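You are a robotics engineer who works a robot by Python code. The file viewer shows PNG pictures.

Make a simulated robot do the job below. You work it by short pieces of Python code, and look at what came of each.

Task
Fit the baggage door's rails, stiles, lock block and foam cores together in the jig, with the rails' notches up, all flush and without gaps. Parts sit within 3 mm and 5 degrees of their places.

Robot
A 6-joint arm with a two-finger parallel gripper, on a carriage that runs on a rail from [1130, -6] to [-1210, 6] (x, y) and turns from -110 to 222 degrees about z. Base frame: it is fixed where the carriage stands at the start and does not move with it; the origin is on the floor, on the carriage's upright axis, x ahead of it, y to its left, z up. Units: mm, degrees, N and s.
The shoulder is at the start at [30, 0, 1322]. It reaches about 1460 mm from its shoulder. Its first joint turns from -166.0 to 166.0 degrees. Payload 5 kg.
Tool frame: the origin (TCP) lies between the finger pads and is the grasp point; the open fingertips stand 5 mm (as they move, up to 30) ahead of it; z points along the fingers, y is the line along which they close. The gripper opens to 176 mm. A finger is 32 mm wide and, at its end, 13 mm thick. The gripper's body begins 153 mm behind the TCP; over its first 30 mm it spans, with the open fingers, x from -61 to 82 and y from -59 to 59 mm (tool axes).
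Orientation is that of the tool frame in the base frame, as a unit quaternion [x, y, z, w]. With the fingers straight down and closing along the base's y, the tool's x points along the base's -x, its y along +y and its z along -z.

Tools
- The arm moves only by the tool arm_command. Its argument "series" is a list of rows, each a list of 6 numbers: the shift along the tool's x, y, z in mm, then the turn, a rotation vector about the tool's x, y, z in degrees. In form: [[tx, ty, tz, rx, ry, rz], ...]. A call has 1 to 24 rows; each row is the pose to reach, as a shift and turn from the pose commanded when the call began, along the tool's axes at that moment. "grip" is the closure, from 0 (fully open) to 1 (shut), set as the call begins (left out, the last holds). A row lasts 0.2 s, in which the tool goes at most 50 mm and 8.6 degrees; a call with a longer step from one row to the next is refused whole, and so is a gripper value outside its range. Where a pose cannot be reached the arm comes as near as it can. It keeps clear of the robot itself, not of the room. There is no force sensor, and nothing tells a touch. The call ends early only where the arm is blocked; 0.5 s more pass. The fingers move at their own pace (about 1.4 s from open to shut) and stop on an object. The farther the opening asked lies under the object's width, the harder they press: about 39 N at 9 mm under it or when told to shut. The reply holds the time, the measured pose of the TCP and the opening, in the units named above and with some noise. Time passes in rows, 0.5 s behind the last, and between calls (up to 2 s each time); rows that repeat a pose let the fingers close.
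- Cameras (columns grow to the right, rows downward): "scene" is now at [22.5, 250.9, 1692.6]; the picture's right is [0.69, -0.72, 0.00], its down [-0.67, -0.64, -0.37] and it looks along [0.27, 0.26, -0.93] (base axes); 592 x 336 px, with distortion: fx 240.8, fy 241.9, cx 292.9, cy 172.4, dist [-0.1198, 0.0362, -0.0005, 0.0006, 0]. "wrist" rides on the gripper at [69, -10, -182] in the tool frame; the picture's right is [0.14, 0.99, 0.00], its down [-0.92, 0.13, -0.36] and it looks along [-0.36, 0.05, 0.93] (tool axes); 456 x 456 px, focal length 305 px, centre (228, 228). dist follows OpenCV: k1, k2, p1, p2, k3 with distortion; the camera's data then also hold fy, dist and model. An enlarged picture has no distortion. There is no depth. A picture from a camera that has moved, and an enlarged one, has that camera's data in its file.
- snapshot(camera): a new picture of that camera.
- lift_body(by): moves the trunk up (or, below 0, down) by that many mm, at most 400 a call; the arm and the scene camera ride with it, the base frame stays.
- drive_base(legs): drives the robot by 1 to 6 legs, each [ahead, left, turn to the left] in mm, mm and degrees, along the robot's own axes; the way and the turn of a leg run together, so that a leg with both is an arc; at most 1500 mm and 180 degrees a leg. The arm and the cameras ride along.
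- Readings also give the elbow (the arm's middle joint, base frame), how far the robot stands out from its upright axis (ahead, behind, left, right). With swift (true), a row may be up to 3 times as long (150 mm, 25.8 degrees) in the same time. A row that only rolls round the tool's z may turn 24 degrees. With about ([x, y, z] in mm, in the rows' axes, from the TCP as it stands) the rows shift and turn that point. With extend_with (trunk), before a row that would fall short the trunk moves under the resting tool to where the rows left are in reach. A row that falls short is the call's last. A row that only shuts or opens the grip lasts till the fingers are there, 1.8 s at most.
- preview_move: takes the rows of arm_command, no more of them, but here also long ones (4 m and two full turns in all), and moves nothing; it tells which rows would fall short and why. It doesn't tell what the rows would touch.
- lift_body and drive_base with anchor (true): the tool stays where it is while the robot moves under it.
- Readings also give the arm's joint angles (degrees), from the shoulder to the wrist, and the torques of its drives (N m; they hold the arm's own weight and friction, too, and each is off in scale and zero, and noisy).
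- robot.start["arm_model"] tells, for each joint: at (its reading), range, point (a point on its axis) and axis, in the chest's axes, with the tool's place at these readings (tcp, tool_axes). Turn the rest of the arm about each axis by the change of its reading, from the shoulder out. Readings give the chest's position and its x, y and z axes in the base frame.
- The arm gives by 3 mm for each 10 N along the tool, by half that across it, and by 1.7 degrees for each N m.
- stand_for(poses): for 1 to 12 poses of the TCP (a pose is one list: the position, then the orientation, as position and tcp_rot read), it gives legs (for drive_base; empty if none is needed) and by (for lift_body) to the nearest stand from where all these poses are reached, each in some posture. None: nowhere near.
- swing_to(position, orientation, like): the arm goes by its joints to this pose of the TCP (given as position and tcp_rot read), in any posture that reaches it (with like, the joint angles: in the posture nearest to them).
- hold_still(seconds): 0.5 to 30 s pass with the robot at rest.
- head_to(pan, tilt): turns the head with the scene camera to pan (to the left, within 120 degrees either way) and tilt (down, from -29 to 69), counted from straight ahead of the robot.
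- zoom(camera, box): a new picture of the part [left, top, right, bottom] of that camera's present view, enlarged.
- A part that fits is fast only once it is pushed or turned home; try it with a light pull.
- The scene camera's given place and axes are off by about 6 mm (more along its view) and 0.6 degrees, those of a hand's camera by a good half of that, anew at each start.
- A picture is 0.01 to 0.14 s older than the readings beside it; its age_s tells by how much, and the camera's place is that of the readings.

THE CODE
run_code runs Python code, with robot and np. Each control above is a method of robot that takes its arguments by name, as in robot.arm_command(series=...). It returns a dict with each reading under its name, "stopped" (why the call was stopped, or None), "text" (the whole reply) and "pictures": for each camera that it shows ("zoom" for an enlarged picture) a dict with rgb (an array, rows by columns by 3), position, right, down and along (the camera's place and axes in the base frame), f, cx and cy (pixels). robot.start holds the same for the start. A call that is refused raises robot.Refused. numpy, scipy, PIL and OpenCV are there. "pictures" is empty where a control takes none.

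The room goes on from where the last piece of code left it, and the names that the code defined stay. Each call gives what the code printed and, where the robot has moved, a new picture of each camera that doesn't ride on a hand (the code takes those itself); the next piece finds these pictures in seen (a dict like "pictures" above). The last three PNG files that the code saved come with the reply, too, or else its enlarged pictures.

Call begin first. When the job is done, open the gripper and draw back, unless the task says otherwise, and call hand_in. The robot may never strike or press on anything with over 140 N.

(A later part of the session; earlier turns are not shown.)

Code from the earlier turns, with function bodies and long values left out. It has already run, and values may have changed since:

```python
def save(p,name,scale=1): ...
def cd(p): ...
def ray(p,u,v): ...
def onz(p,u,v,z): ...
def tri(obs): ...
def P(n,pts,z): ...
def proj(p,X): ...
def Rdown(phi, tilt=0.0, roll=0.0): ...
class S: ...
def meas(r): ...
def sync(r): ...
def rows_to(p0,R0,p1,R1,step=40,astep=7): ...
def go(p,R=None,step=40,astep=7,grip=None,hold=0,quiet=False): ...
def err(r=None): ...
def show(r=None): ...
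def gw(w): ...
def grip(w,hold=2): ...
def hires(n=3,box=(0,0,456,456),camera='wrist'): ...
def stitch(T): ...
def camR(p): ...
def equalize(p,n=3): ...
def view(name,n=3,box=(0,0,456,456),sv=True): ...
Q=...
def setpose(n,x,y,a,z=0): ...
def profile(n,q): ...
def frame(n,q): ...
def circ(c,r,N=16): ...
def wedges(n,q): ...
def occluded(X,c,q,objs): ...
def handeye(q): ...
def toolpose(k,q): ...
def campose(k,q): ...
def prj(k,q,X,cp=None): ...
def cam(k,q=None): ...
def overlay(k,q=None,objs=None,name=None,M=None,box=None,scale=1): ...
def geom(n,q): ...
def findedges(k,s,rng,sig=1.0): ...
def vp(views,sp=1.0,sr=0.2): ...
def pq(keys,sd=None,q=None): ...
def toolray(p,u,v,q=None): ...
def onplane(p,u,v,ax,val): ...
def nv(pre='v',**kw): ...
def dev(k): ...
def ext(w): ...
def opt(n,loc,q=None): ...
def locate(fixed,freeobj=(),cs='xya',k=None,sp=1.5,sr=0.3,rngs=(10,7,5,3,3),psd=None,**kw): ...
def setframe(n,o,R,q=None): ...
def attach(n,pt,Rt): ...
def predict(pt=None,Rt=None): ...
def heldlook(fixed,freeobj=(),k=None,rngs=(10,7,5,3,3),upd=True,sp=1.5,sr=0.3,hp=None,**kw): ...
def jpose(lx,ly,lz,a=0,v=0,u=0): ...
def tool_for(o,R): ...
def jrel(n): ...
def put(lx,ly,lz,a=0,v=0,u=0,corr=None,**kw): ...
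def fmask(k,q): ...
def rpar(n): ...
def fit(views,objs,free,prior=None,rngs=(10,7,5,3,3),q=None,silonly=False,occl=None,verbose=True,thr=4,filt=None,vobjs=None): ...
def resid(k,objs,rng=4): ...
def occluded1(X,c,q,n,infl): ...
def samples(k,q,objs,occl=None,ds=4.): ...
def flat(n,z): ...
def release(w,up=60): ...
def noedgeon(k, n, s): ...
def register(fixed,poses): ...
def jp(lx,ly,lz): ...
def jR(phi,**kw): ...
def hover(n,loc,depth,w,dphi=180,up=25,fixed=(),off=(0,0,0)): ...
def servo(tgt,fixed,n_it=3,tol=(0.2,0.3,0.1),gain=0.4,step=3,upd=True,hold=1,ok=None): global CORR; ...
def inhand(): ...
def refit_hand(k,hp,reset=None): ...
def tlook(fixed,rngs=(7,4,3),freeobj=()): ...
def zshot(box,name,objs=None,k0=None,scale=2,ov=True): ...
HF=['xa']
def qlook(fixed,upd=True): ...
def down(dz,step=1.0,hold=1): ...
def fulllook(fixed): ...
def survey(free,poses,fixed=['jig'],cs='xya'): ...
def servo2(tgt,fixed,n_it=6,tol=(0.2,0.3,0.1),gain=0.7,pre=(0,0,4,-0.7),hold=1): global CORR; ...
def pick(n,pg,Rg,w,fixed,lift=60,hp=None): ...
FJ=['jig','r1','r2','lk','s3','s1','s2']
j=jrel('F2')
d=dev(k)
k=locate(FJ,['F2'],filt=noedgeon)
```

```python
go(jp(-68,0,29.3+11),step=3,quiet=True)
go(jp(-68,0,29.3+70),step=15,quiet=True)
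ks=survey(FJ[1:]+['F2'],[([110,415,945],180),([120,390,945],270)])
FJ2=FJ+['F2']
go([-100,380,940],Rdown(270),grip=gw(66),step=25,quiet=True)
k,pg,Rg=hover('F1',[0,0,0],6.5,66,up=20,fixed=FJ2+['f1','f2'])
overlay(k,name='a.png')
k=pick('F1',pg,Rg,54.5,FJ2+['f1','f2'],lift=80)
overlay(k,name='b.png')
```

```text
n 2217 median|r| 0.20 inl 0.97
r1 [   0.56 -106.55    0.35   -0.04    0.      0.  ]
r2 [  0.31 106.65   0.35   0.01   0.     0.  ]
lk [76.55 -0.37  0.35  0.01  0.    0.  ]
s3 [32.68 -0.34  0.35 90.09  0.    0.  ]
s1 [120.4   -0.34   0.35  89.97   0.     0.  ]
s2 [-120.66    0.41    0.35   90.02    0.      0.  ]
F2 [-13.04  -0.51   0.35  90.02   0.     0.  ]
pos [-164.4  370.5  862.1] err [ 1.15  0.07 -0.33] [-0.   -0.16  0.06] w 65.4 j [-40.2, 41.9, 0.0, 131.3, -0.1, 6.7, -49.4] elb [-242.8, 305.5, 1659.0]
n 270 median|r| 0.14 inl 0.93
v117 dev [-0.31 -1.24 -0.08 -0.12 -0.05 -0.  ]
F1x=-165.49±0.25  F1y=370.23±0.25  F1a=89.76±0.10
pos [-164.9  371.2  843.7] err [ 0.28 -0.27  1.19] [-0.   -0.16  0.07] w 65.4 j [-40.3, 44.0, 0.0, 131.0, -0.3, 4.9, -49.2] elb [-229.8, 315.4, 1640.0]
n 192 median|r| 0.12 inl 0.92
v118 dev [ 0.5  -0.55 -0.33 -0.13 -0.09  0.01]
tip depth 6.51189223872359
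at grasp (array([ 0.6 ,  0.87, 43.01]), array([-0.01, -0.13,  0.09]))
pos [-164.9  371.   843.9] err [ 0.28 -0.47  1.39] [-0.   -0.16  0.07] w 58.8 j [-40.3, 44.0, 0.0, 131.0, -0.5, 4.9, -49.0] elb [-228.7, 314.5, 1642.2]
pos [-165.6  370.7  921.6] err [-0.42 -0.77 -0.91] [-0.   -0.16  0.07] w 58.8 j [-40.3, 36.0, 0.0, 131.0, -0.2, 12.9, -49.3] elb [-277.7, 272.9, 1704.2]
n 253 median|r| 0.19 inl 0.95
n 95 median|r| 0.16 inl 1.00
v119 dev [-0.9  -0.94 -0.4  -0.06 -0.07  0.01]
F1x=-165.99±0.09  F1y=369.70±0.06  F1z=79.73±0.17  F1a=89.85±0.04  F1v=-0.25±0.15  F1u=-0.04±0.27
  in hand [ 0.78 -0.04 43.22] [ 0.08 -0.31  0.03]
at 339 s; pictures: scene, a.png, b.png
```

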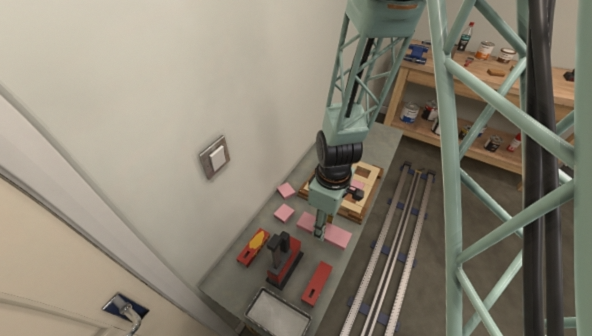

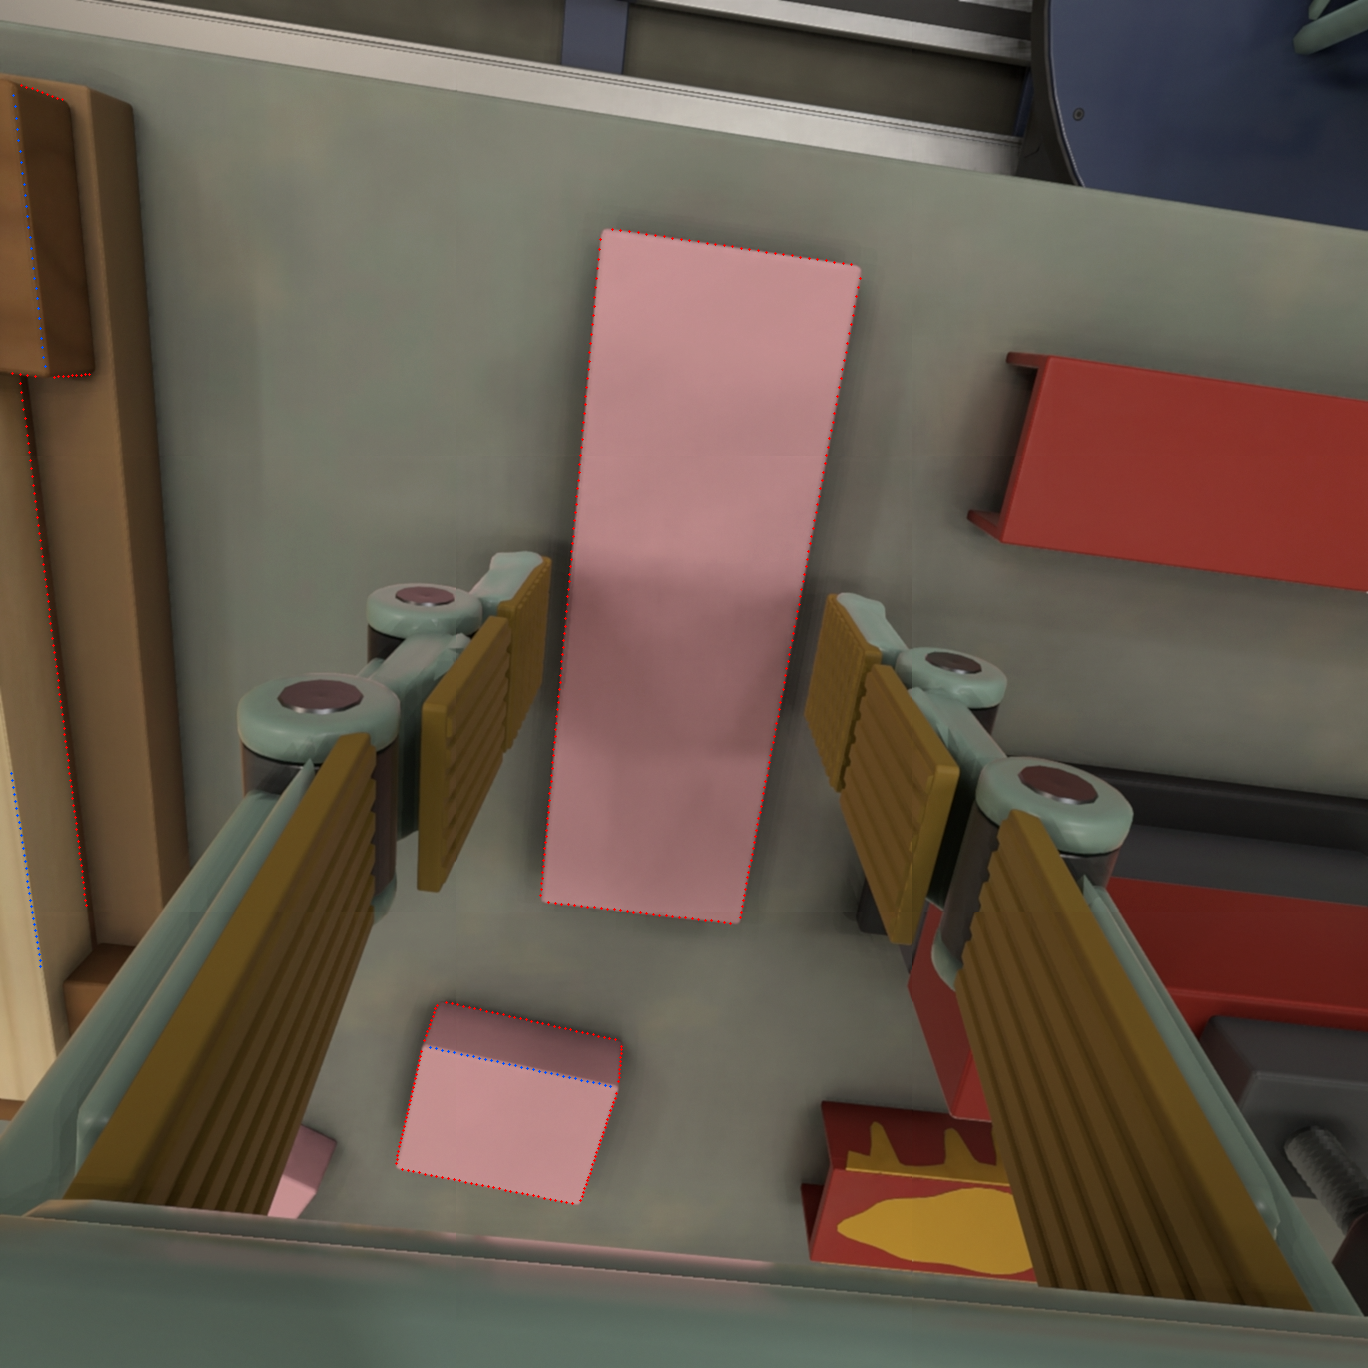

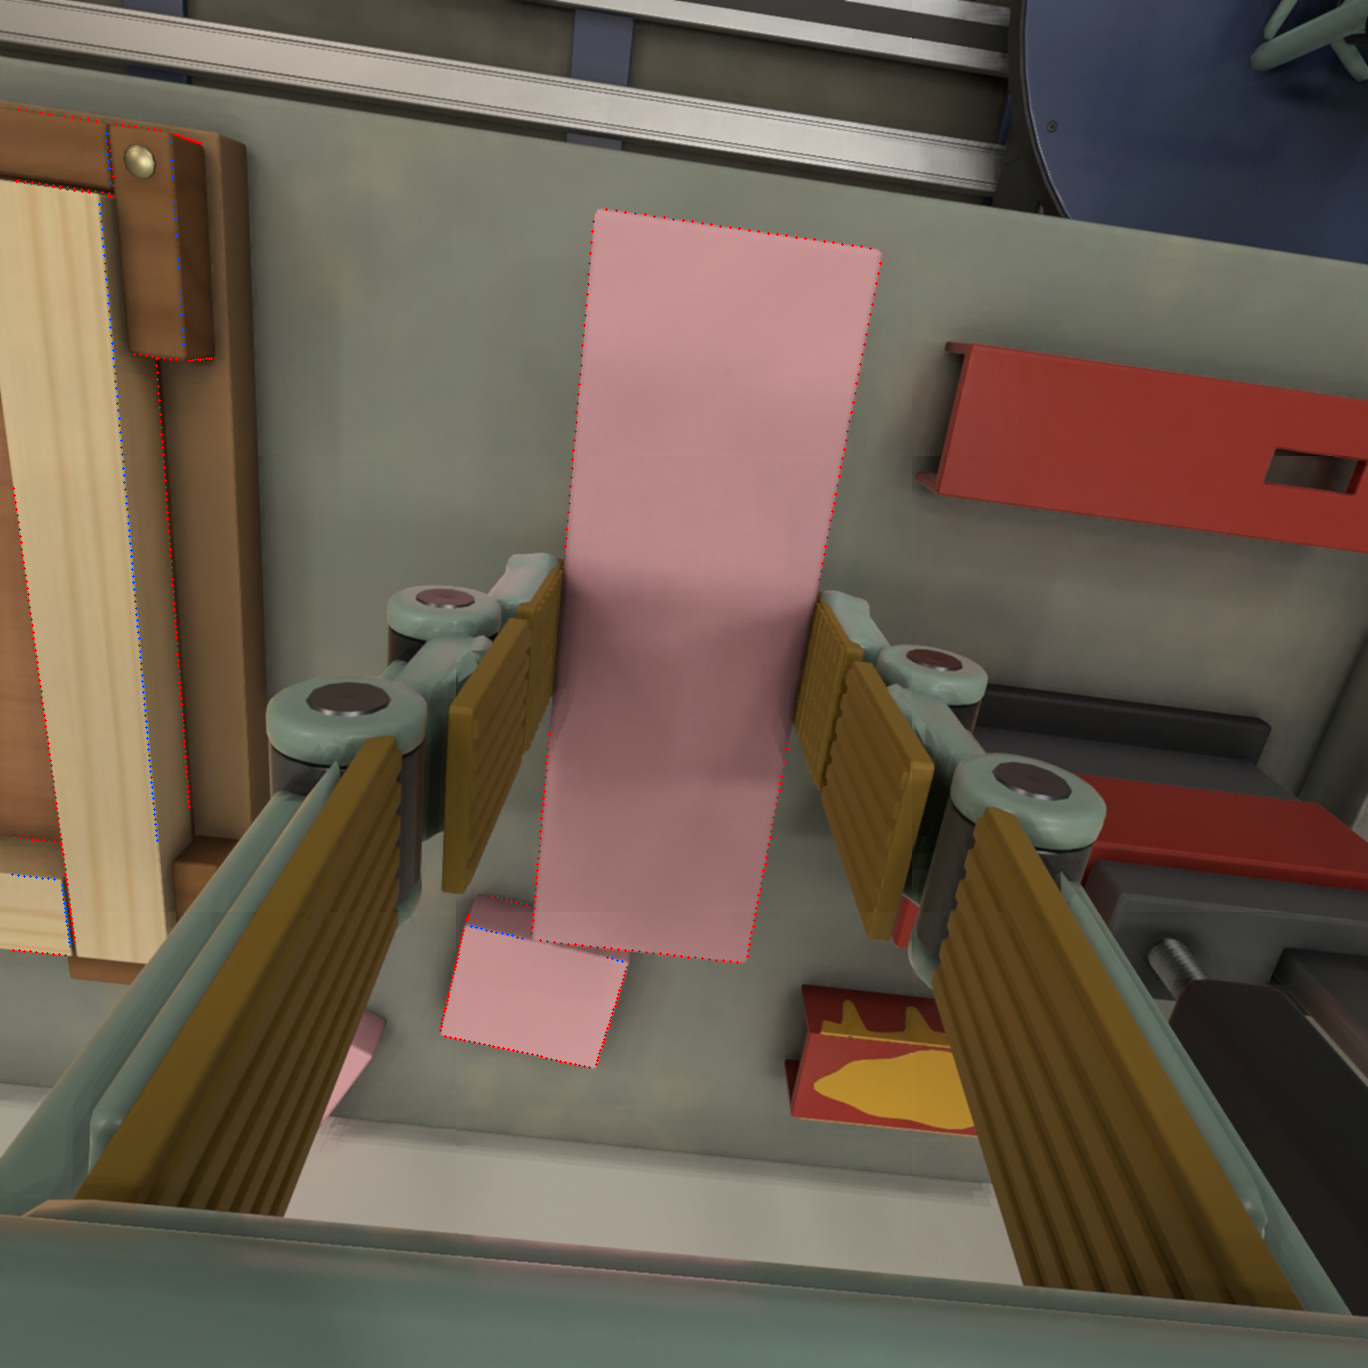

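```python
CORR=np.array([-0.5,-0.2,-0.2,0,0.0,0.15])
put(-73.6,0,55,90,step=20,quiet=True)
k,ok=servo((-73.6,0.0,25,90),FJ2,n_it=5,tol=(0.5,0.45,0.25),gain=0.5,step=8,hold=1)
print(inhand())
put(-73.6,0,18,90,step=2,hold=1,quiet=True)
k=fulllook(FJ2); j=jrel('F1')
if j[2]<19.5 and abs(j[4])<1:
    put(-73.6,0,8.4,90,step=2,hold=1,quiet=True)
    k=fulllook(FJ2)
overlay(k)
```

```text
v120 rel [-73.24  -0.12  24.78  90.08  -0.22  -0.04] err [ 0.36 -0.12 -0.22  0.08 -0.22 -0.04] corr [-0.5  -0.2   0.15]
(array([ 0.82, -0.06, 43.22]), array([ 0.06, -0.31,  0.03]))
v121 dev [-0.21 -0.55 -0.06  0.23 -0.05  0.23] pred [-73.27  -0.17  18.14  90.08  -0.23  -0.05] fit [-73.26  -0.17  18.06  90.08  -0.14  -0.05] tq [1.06, -63.48, -0.56, -13.93, -0.16, 0.09, 0.32]
v122 dev [ 0.16 -0.36  0.19  0.19  0.05  0.22] pred [-72.97  -0.01   8.78  90.07  -0.19   0.05] fit [-73.01  -0.13   9.16  90.07   0.13   0.05] tq [0.57, -63.42, -0.24, -13.22, -0.13, 0.02, 0.26]
at 345 s; pictures: scene, o_v122.png
```

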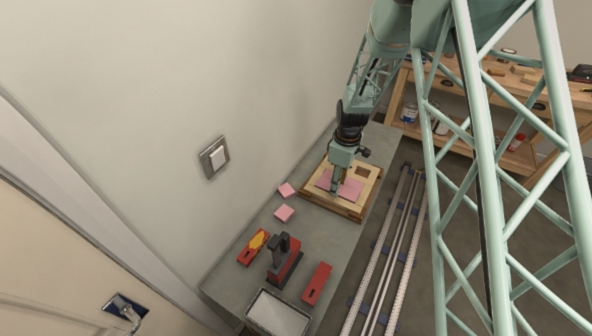

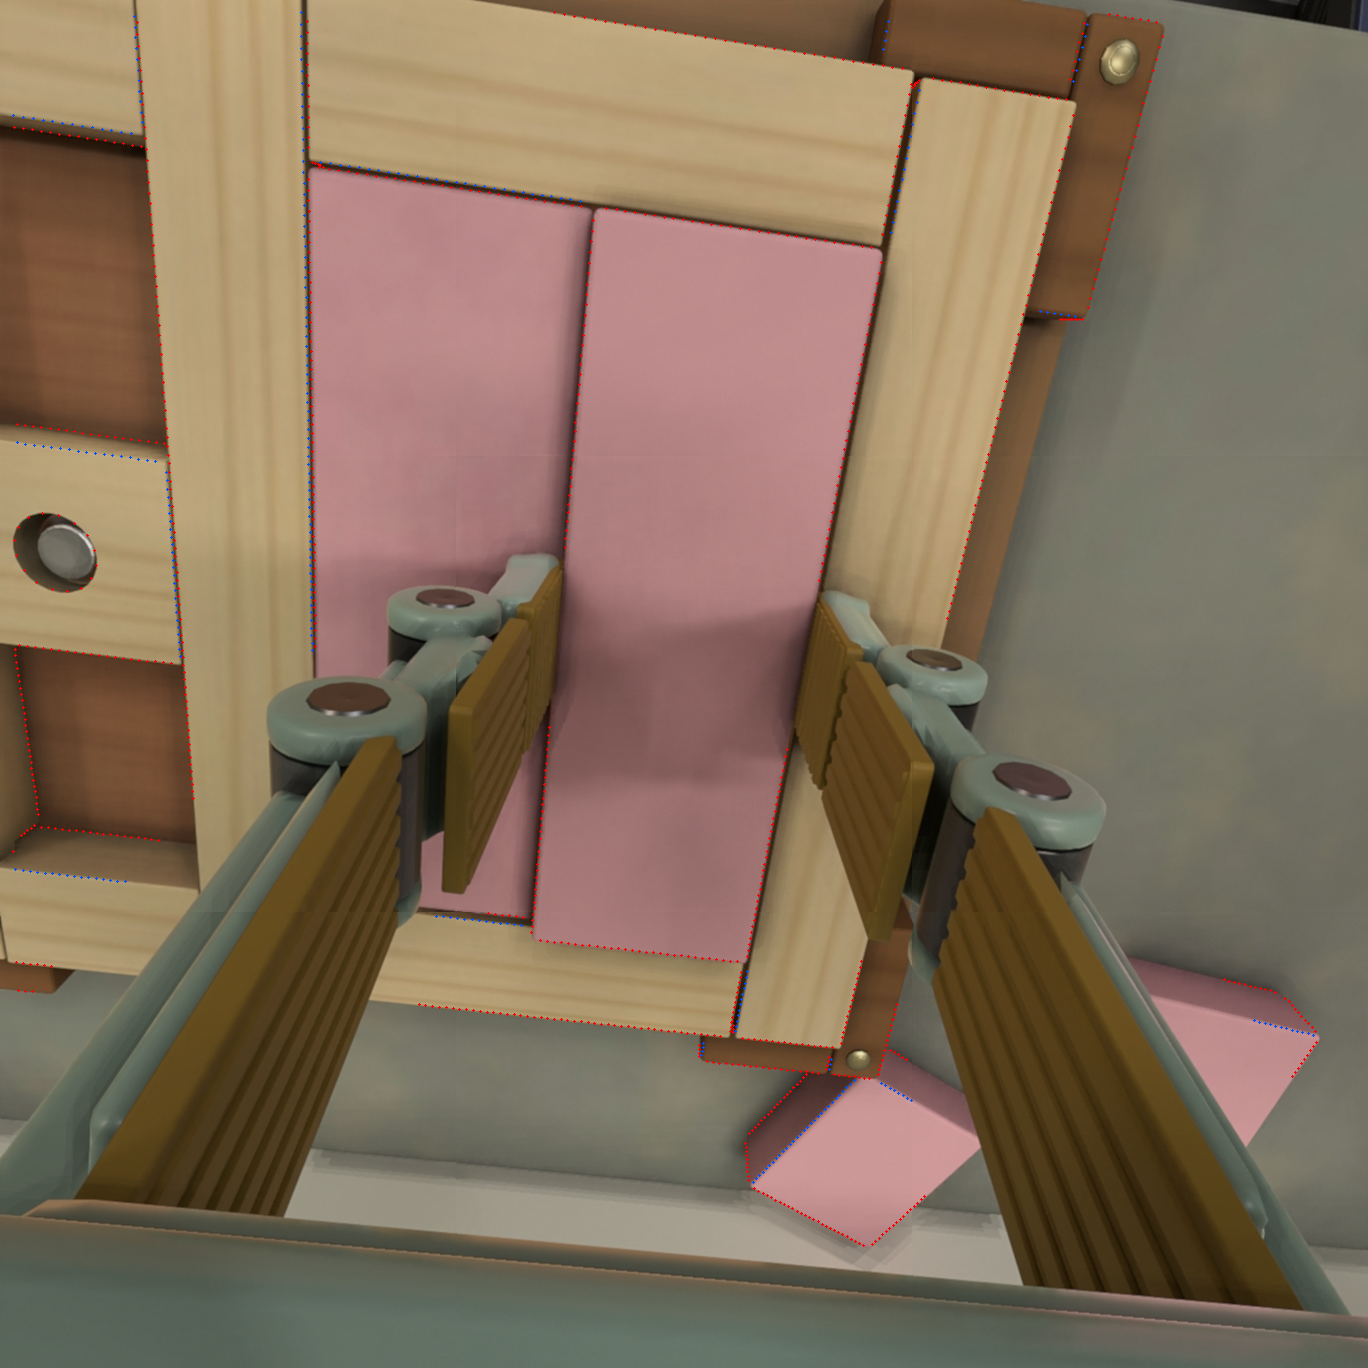

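```python
release(65,50); flat('F1',Q['jz']-Q['z0']+0.35)
k=locate(FJ2,['F1'],cs='xyazvu',filt=noedgeon,psd=dict(z=2,v=1,u=1)); print(jrel('F1')); flat('F1',Q['jz']-Q['z0']+0.35)
overlay(k,name='a.png')
FJ3=FJ2+['F1']
for ly in (-58,58):
    go(jp(76,ly,29.3+55),jR(180),grip=gw(6),step=20,hold=2,quiet=True)
    go(jp(76,ly,29.3+14),step=10,hold=1,quiet=True)
    go(jp(68,ly,29.3+14),step=3,hold=1,quiet=True)
    k=locate(['jig','r1','r2','s2','s1','lk'],['s3'],filt=noedgeon); d=dev(k); print(jrel('s3'))
    go(jp(64.4,ly,29.3+14)-[d[0],0,0],step=0.8,hold=2,quiet=True)
    k=locate(['jig','r1','r2','s2','s1','lk'],['s3'],filt=noedgeon); print(jrel('s3'), 'tcp x',(toolpose(k,Q)[0]-jp(0,ly,0))[0])
    go(jp(76,ly,29.3+14),step=3,quiet=True)
    go(jp(76,ly,29.3+55),step=12,quiet=True)
ks=survey(FJ3[1:],[([150,415,940],180),([190,400,940],270)])
overlay(ks[1],name='b.png')
```

```text
pos [ 59.9 410.7 873.4] err [ 1.24 -0.06  1.92] [0.31 0.03 0.22] w 65.3 j [-31.7, 48.5, 0.0, 103.9, 0.0, 27.6, -58.0] elb [-162.1, 274.7, 1603.4]
n 852 median|r| 0.15 inl 0.98
v123 dev [ 0.05 -0.39  0.18  0.23 -0.1   0.23]
F1x=58.61±0.20  F1y=409.71±0.09  F1a=89.68±0.05  F1z=20.61±0.33  F1v=-0.18±0.28  F1u=-0.18±0.63
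[-73.24   0.2    0.11  89.93  -0.18  -0.18]
n 355 median|r| 0.19 inl 0.99
v124 dev [ 0.62  0.13 -0.15  0.12 -0.06  0.05]
s3x=164.49±0.08  s3y=408.68±0.12  s3a=89.82±0.05
[32.65 -0.37  0.35 90.06  0.    0.  ]
n 341 median|r| 0.15 inl 1.00
v125 dev [ 0.95 -0.14 -0.03  0.12 -0.03  0.06]
s3x=164.38±0.08  s3y=408.65±0.12  s3a=89.75±0.05
[32.54 -0.4   0.35 90.    0.    0.  ] tcp x 64.73449932977886
n 335 median|r| 0.19 inl 0.99
v126 dev [ 0.48 -0.18 -0.02  0.08 -0.03  0.06]
s3x=164.34±0.09  s3y=408.67±0.13  s3a=89.81±0.06
[32.5  -0.38  0.35 90.05  0.    0.  ]
n 331 median|r| 0.16 inl 0.96
v127 dev [-0.09  0.16  0.17  0.07 -0.04  0.09]
s3x=163.71±0.09  s3y=408.95±0.13  s3a=89.95±0.06
[31.87 -0.1   0.35 90.19  0.    0.  ] tcp x 63.83246033450351
n 2123 median|r| 0.20 inl 0.99
r1 [   0.52 -106.58    0.35   -0.04    0.      0.  ]
r2 [  0.02 106.66   0.35   0.     0.     0.  ]
lk [76.57 -0.38  0.35 -0.01  0.    0.  ]
s3 [32.1  -0.14  0.35 90.15  0.    0.  ]
s1 [120.4   -0.39   0.35  89.96   0.     0.  ]
s2 [-120.57    0.43    0.35   90.04    0.      0.  ]
F2 [-13.69  -0.48   0.35  90.15   0.     0.  ]
F1 [-73.28   0.11   0.35  89.94   0.     0.  ]
at 371 s; pictures: scene, a.png, b.png
```

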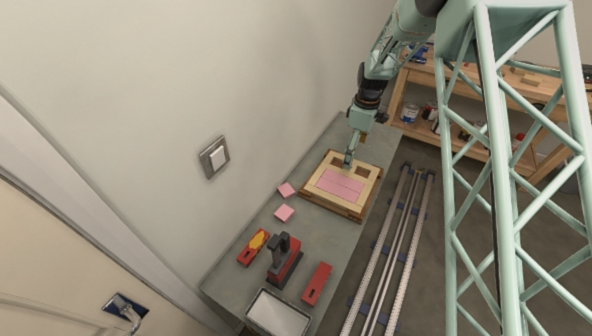

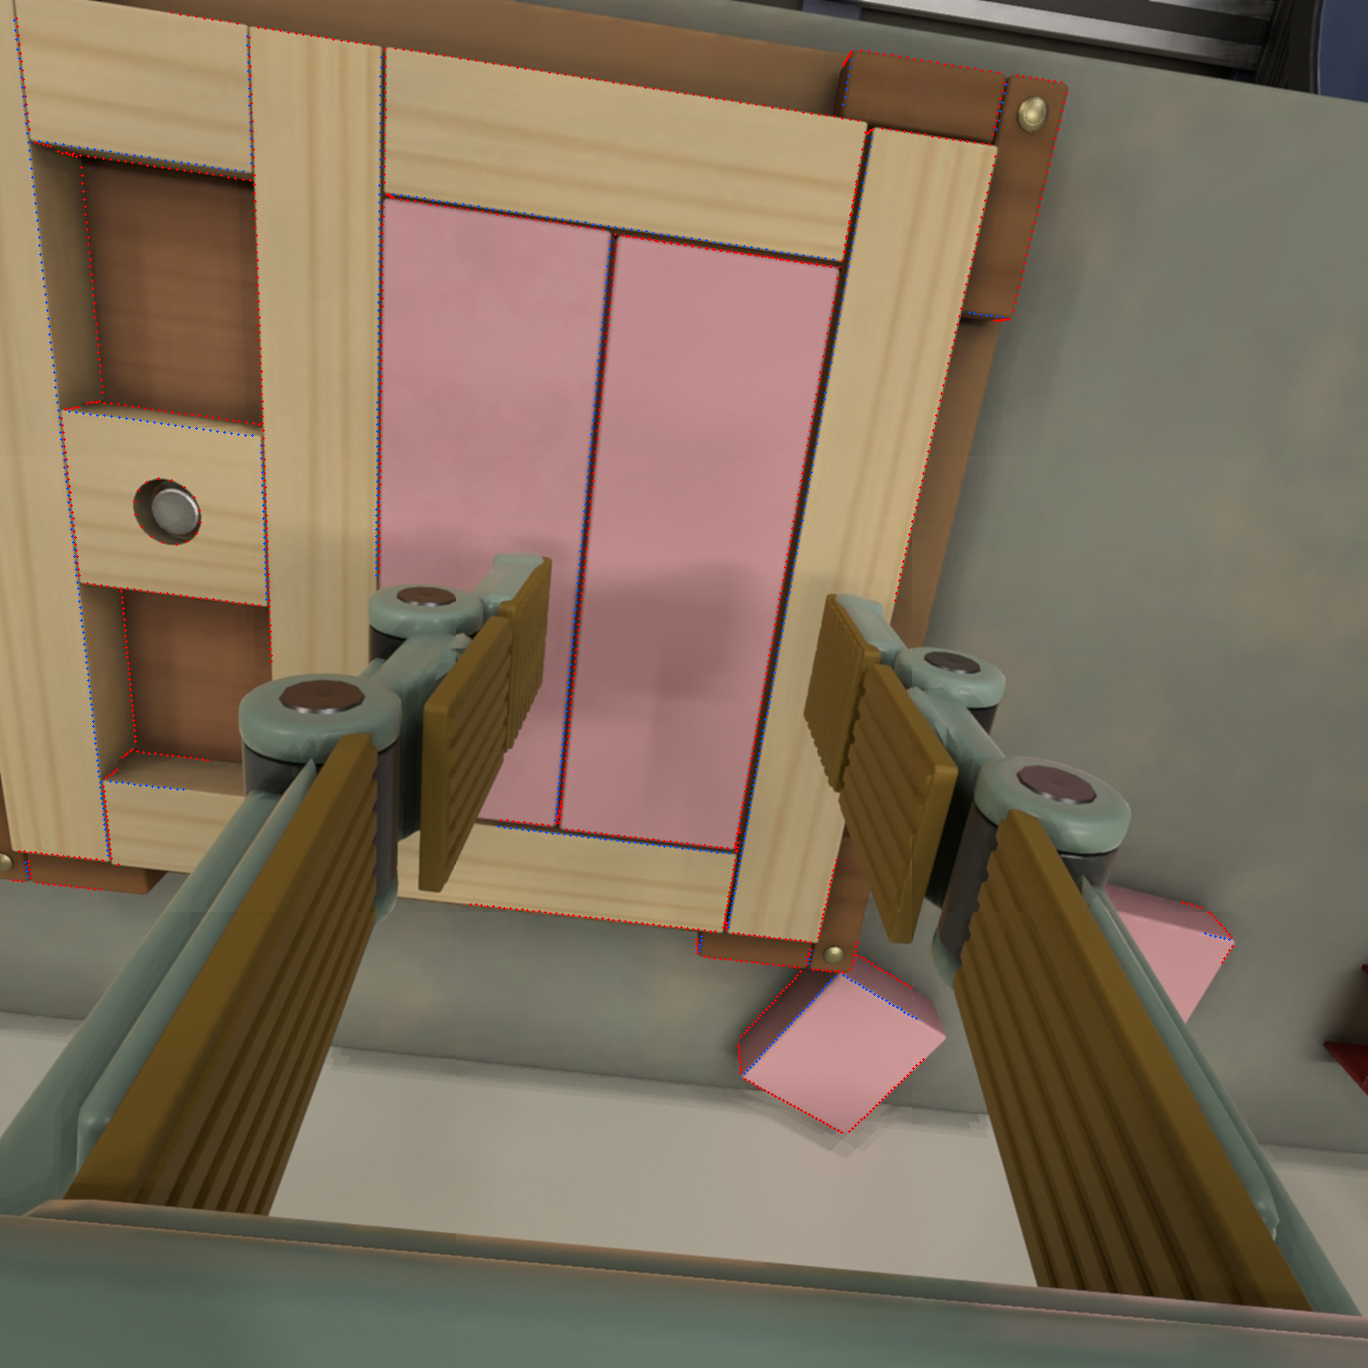

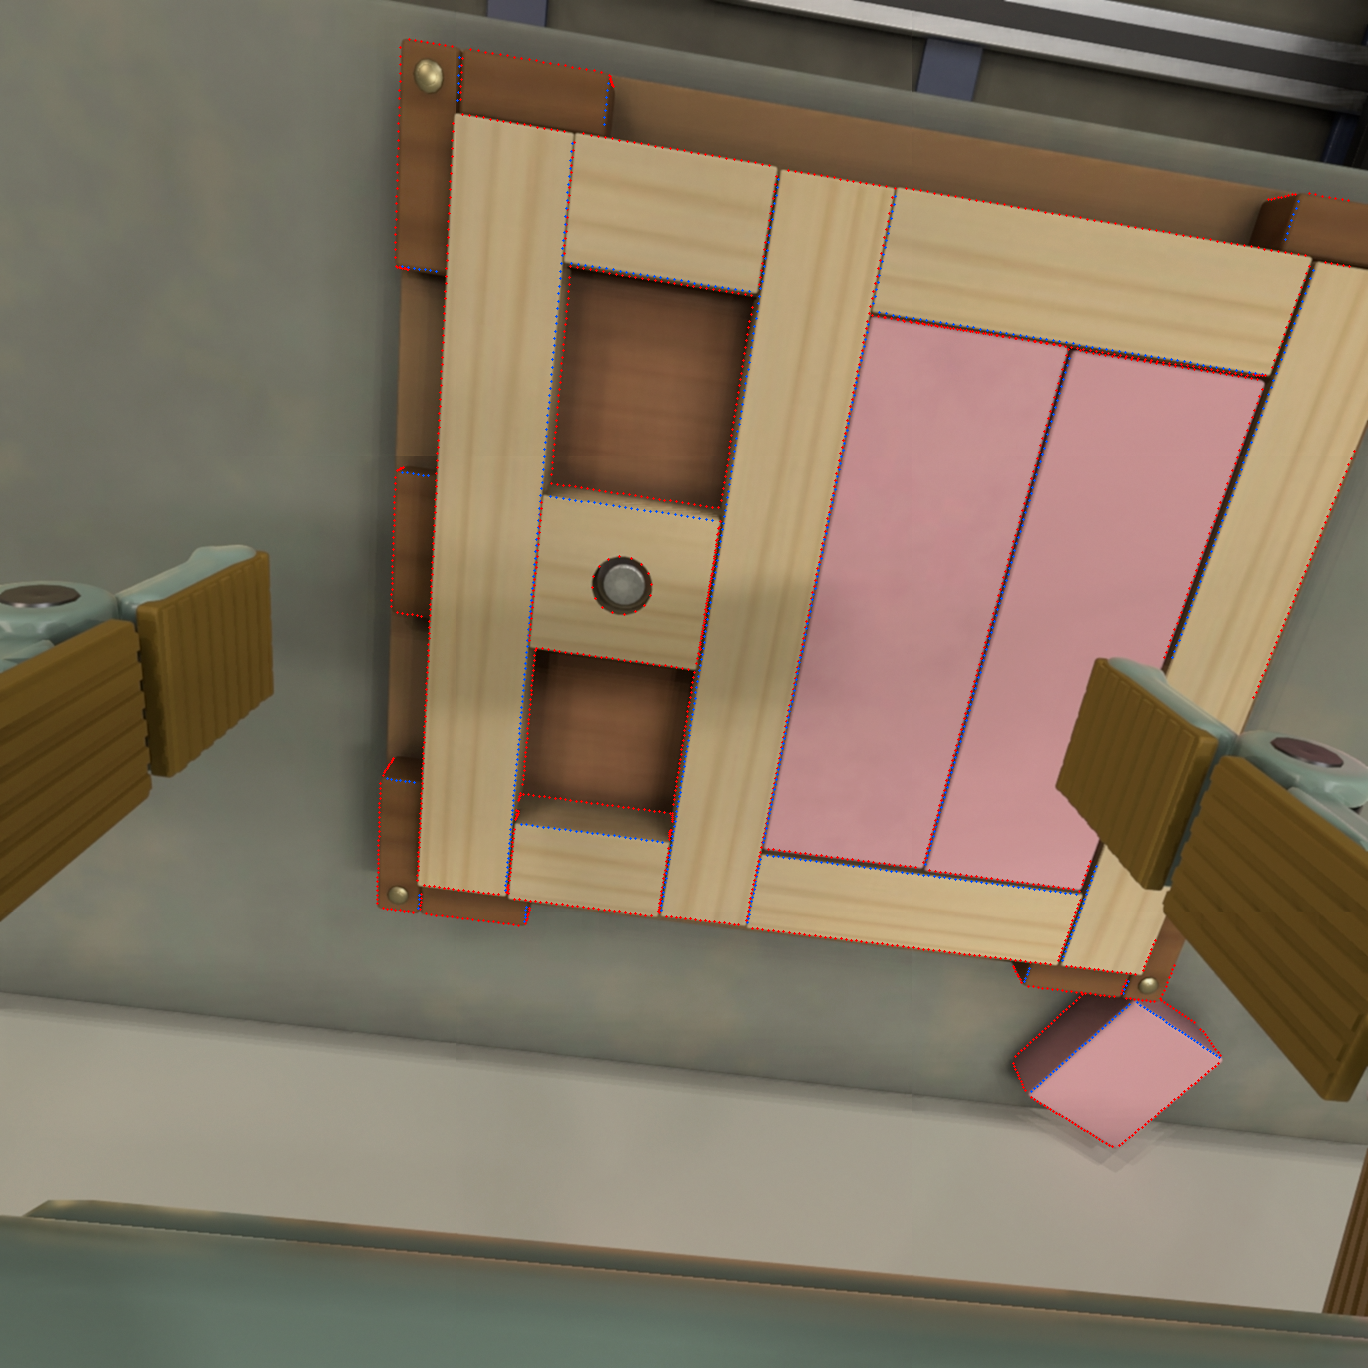

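```python
go([-60,470,950],Rdown(200),grip=gw(62),step=25,quiet=True)
k,pg,Rg=hover('f1',[0,0,0],6.5,62,up=20,fixed=FJ3+['f2'])
overlay(k,name='a.png')
k=pick('f1',pg,Rg,50,FJ3+['f2'],lift=80)
overlay(k,name='b.png')
```

```text
pos [-130.3  547.9  864.2] err [ 0.09 -1.07  1.59] [ 0.11 -0.01  0.12] w 62.0 j [-49.2, 46.7, 0.0, 111.7, 0.2, 21.5, 57.3] elb [-272.3, 384.6, 1617.7]
n 272 median|r| 0.36 inl 0.90
v130 dev [ 0.27 -0.7  -0.85 -0.05  0.07  0.14]
f1x=-130.27±0.28  f1y=548.87±0.32  f1a=-8.41±0.22
pos [-129.1  548.6  843.8] err [ 1.44 -0.97  0.35] [ 0.11 -0.01  0.14] w 62.0 j [-49.3, 48.3, 0.0, 111.7, 0.2, 20.0, 57.4] elb [-264.0, 394.8, 1602.6]
n 248 median|r| 0.43 inl 0.83
v131 dev [-0.12 -1.03 -0.17 -0.07  0.16  0.16]
tip depth 5.560310265135058
at grasp (array([-0.45,  0.45, 44.11]), array([-0.16, -0.15,  0.09]))
pos [-129.2  548.7  843.8] err [ 1.34 -0.87  0.35] [ 0.11 -0.01  0.14] w 54.4 j [-49.3, 48.3, 0.0, 111.7, 0.2, 20.0, 57.3] elb [-264.0, 394.8, 1602.6]
pos [-130.   549.1  924.1] err [ 0.54 -0.47  0.65] [ 0.22 -0.13  0.14] w 54.4 j [-49.3, 41.9, 0.0, 111.5, 0.2, 26.4, 57.4] elb [-292.9, 356.1, 1656.6]
n 298 median|r| 0.33 inl 0.93
n 60 median|r| 0.74 inl 0.80
v132 dev [ 0.61 -0.53 -0.55  0.18  0.19  0.14]
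f1x=-129.34±0.15  f1y=548.97±0.15  f1z=79.69±0.26  f1a=-8.02±0.23  f1v=-0.02±0.29  f1u=0.24±0.29
  in hand [-0.75 -0.1  44.04] [ 0.25 -0.23  0.09]
at 382 s; pictures: scene, a.png, b.png
```

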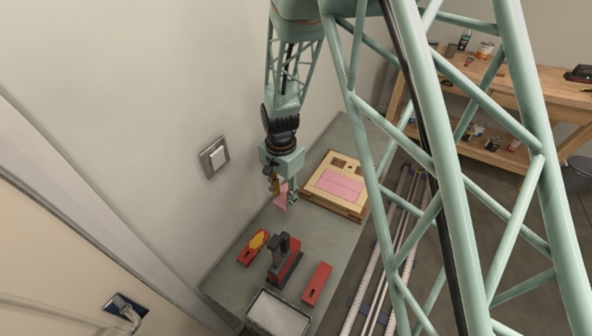

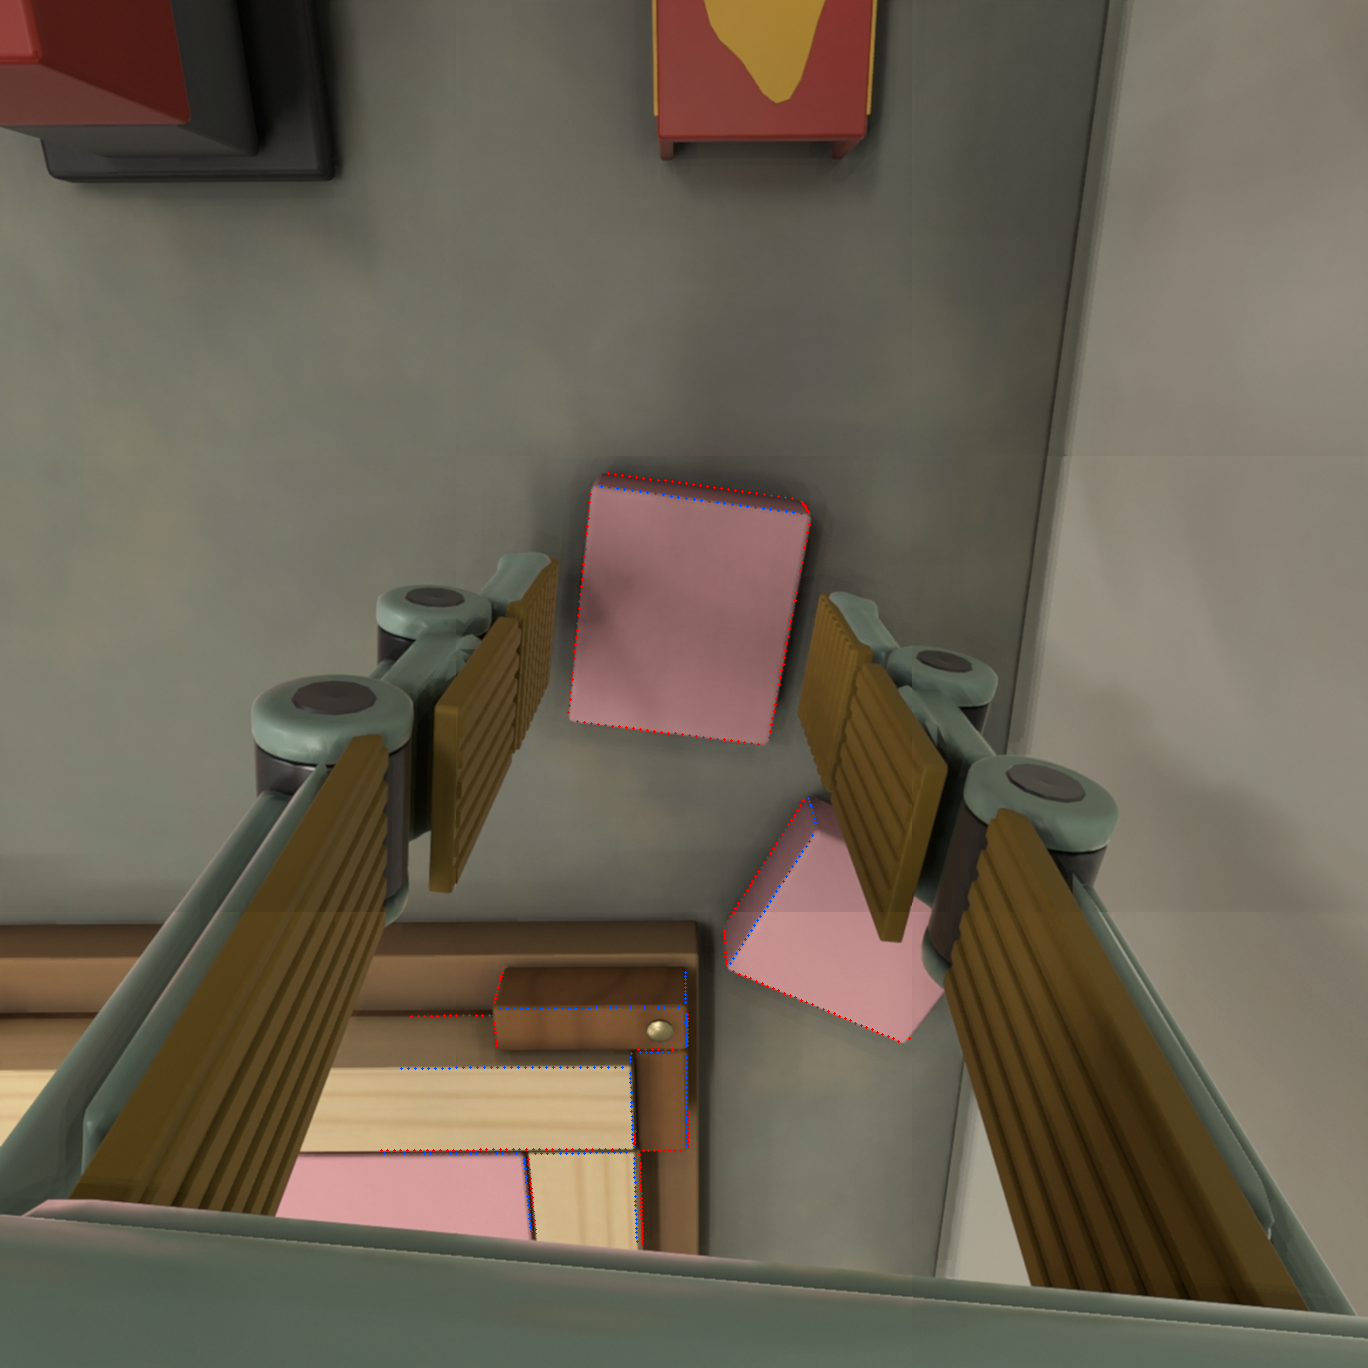

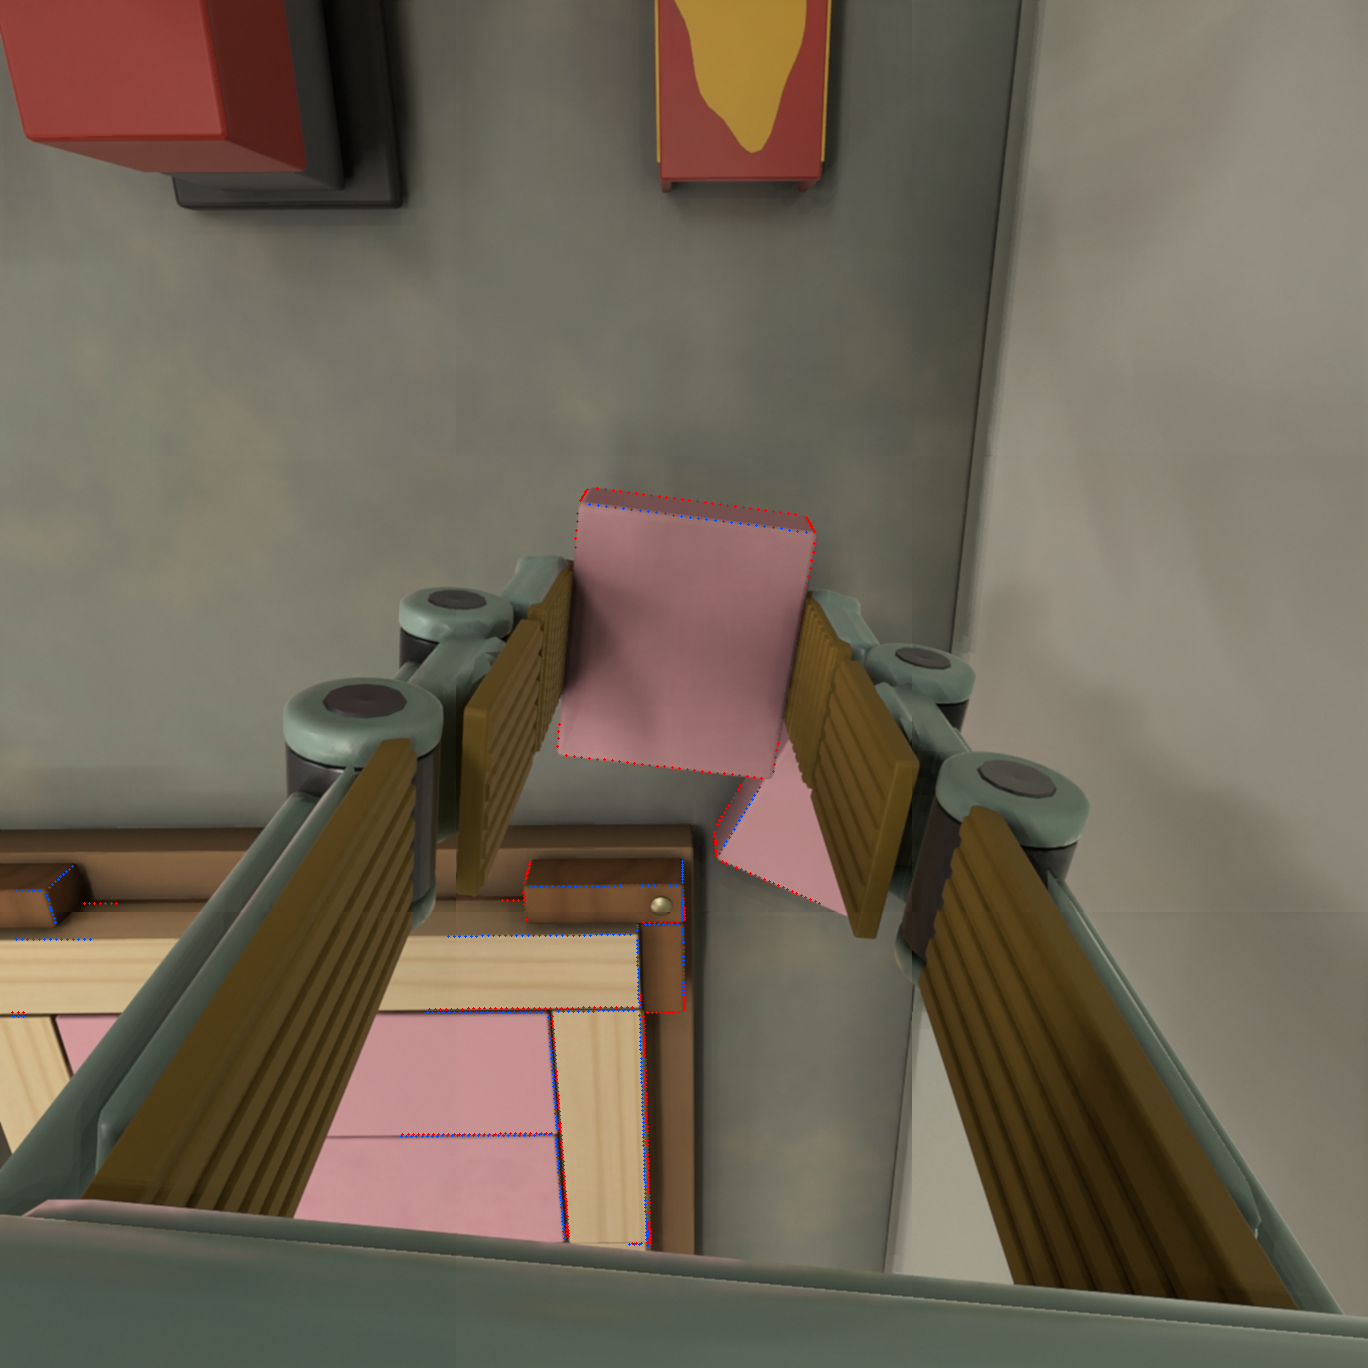

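```python
resid('v132',['f1'])
qq=dict(Q); fo=['LS','WS','TF','rf','f1x','f1y','f1a']
sd=fit(['v132'],['f1'],fo,{'TF':(20.8,1),'rf':(0.5,1),'WS':(54.4,0.3),'LS':(63.4,0.5)},q=qq,rngs=(4,3,3),filt=noedgeon); pq(fo,sd,q=qq)
HF[0]=''
CORR=np.array([0.3,-0.2,0,0.1,0.0,0.15])
go([-40,480,940],Rdown(200),step=25,quiet=True)
put(76.3,-58,55,90,step=25,astep=5,quiet=True)
k,ok=servo((76.3,-58,24.5,90),FJ3,n_it=6,tol=(0.3,0.3,0.4),gain=0.45,step=8,hold=1)
print(ok,inhand()); resid(k,['f1']); overlay(k,name='a.png',box=(400,350,1000,950),scale=2)
```

```text
f1 2 sil 13 uv [698. 502.] off -0.73 sd 0.10 g 6
f1 6 sil 5 uv [569. 615.] off -0.02 sd 0.36 g 17
f1 7 sil 6 uv [794. 659.] off -0.57 sd 1.13 g 16
f1 8 sil 13 uv [665. 767.] off 0.20 sd 0.32 g 25
f1 9 sil 5 uv [584. 495.] off 1.29 sd 0.53 g 10
f1 10 sil 5 uv [811. 525.] off -0.20 sd 0.89 g 7
f1 11 int 13 uv [699. 519.] off -1.51 sd 0.06 g 17
n 60 median|r| 0.26 inl 0.88
LS=63.66±0.37  WS=54.29±0.22  TF=20.76±0.69  rf=0.53±0.61  f1x=-129.41±0.21  f1y=548.93±0.13  f1a=-8.02±0.22
v133 rel [ 76.3  -58.09  24.51  89.63  -0.09  -0.19] err [-0.   -0.09  0.01 -0.37 -0.09 -0.19] corr [ 0.3  -0.2   0.15]
True (array([-0.75, -0.1 , 44.04]), array([ 0.25, -0.23,  0.09]))
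f1 2 sil 13 uv [698. 502.] off -1.19 sd 0.14 g 50
f1 6 sil 5 uv [569. 615.] off 0.22 sd 0.35 g 30
f1 7 sil 6 uv [794. 659.] off 0.43 sd 0.33 g 13
f1 8 sil 13 uv [665. 767.] off -0.09 sd 0.68 g 9
f1 9 sil 5 uv [584. 495.] off 0.99 sd 0.44 g 22
f1 10 sil 5 uv [811. 525.] off -0.52 sd 0.81 g 8
f1 11 int 13 uv [699. 519.] off -1.42 sd 0.06 g 19
at 388 s; pictures: scene, a.png
```

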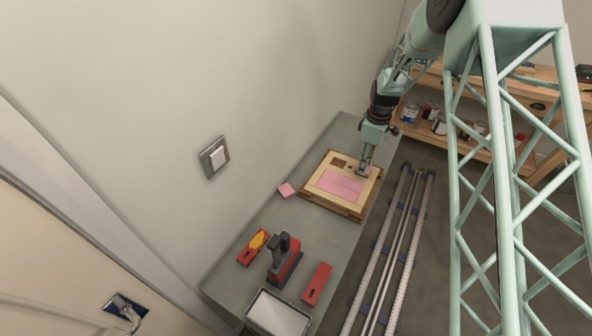

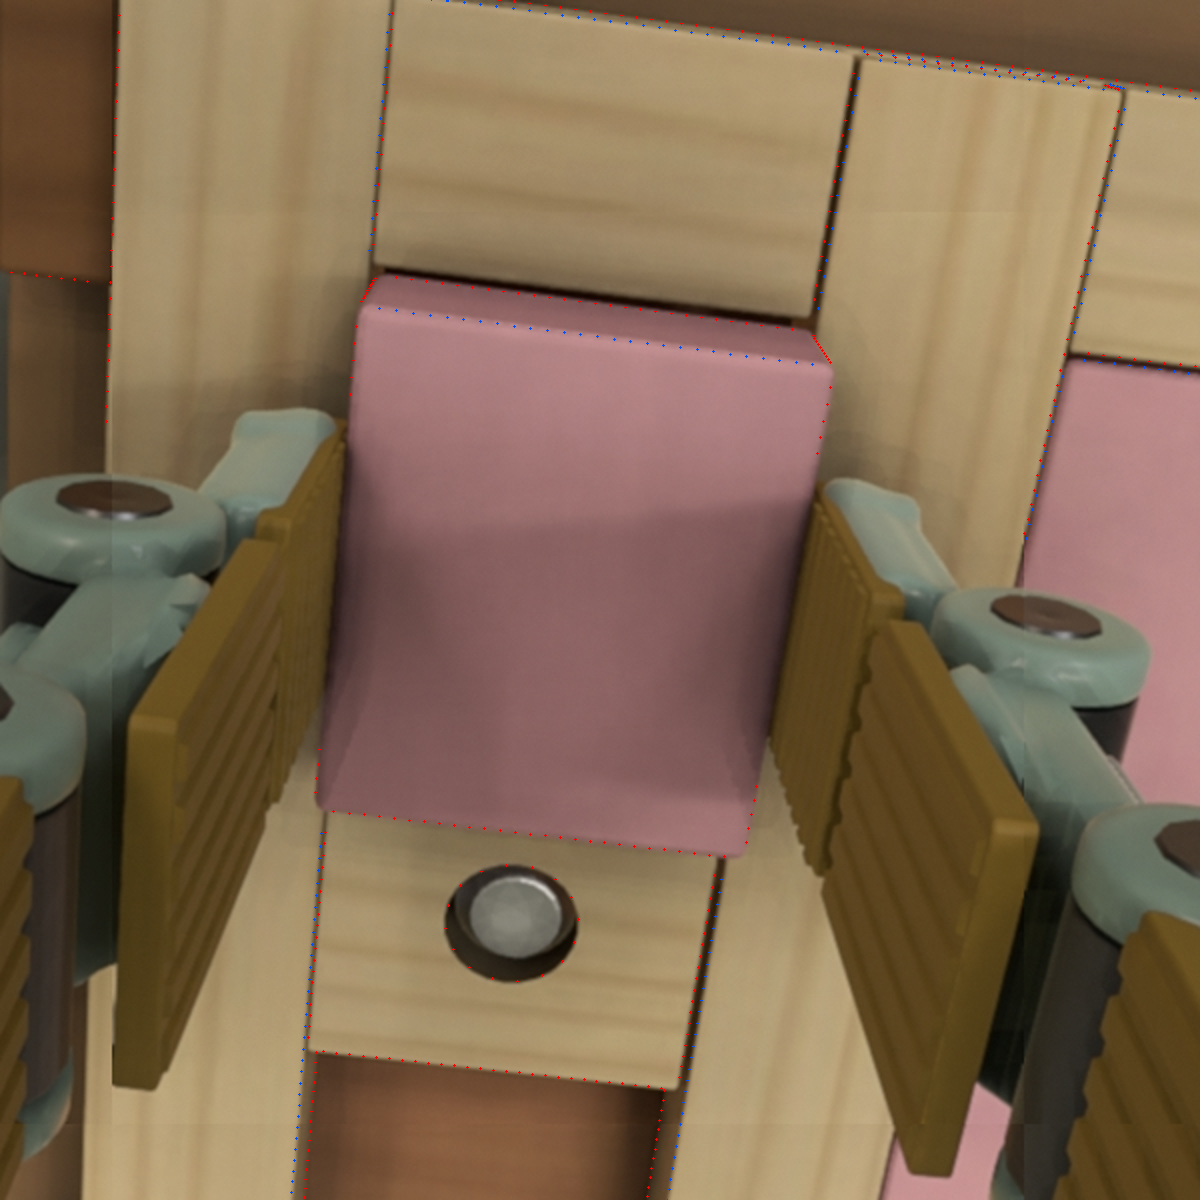

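```python
put(76.3,-57.85,19,90,step=1.2,hold=1,quiet=True)
k=fulllook(FJ3); j=jrel('f1')
if j[2]<20.3 and abs(j[4])<1.5:
    put(76.3,-57.85,7.6,90,step=2,hold=1,quiet=True)
    k=fulllook(FJ3)
overlay(k,name='a.png',box=(400,350,1000,950),scale=2)
```

```text
v134 dev [ 0.71 -0.21 -0.36  0.21 -0.17 -0.23] pred [ 76.84 -57.77  18.64  89.62  -0.12  -0.17] fit [ 76.76 -57.8   18.63  89.6   -0.59  -0.17] tq [0.88, -69.83, -0.19, -15.98, -0.12, -0.02, 0.19]
v135 dev [ 0.49  0.53  0.34  0.29 -0.19 -0.25] pred [ 76.63 -56.97   7.94  89.6   -0.19  -0.19] fit [ 76.55 -57.04   7.96  89.62  -0.64  -0.19] tq [1.83, -69.7, -0.43, -15.55, -0.02, -0.07, 0.18]
at 391 s; pictures: scene, a.png
```

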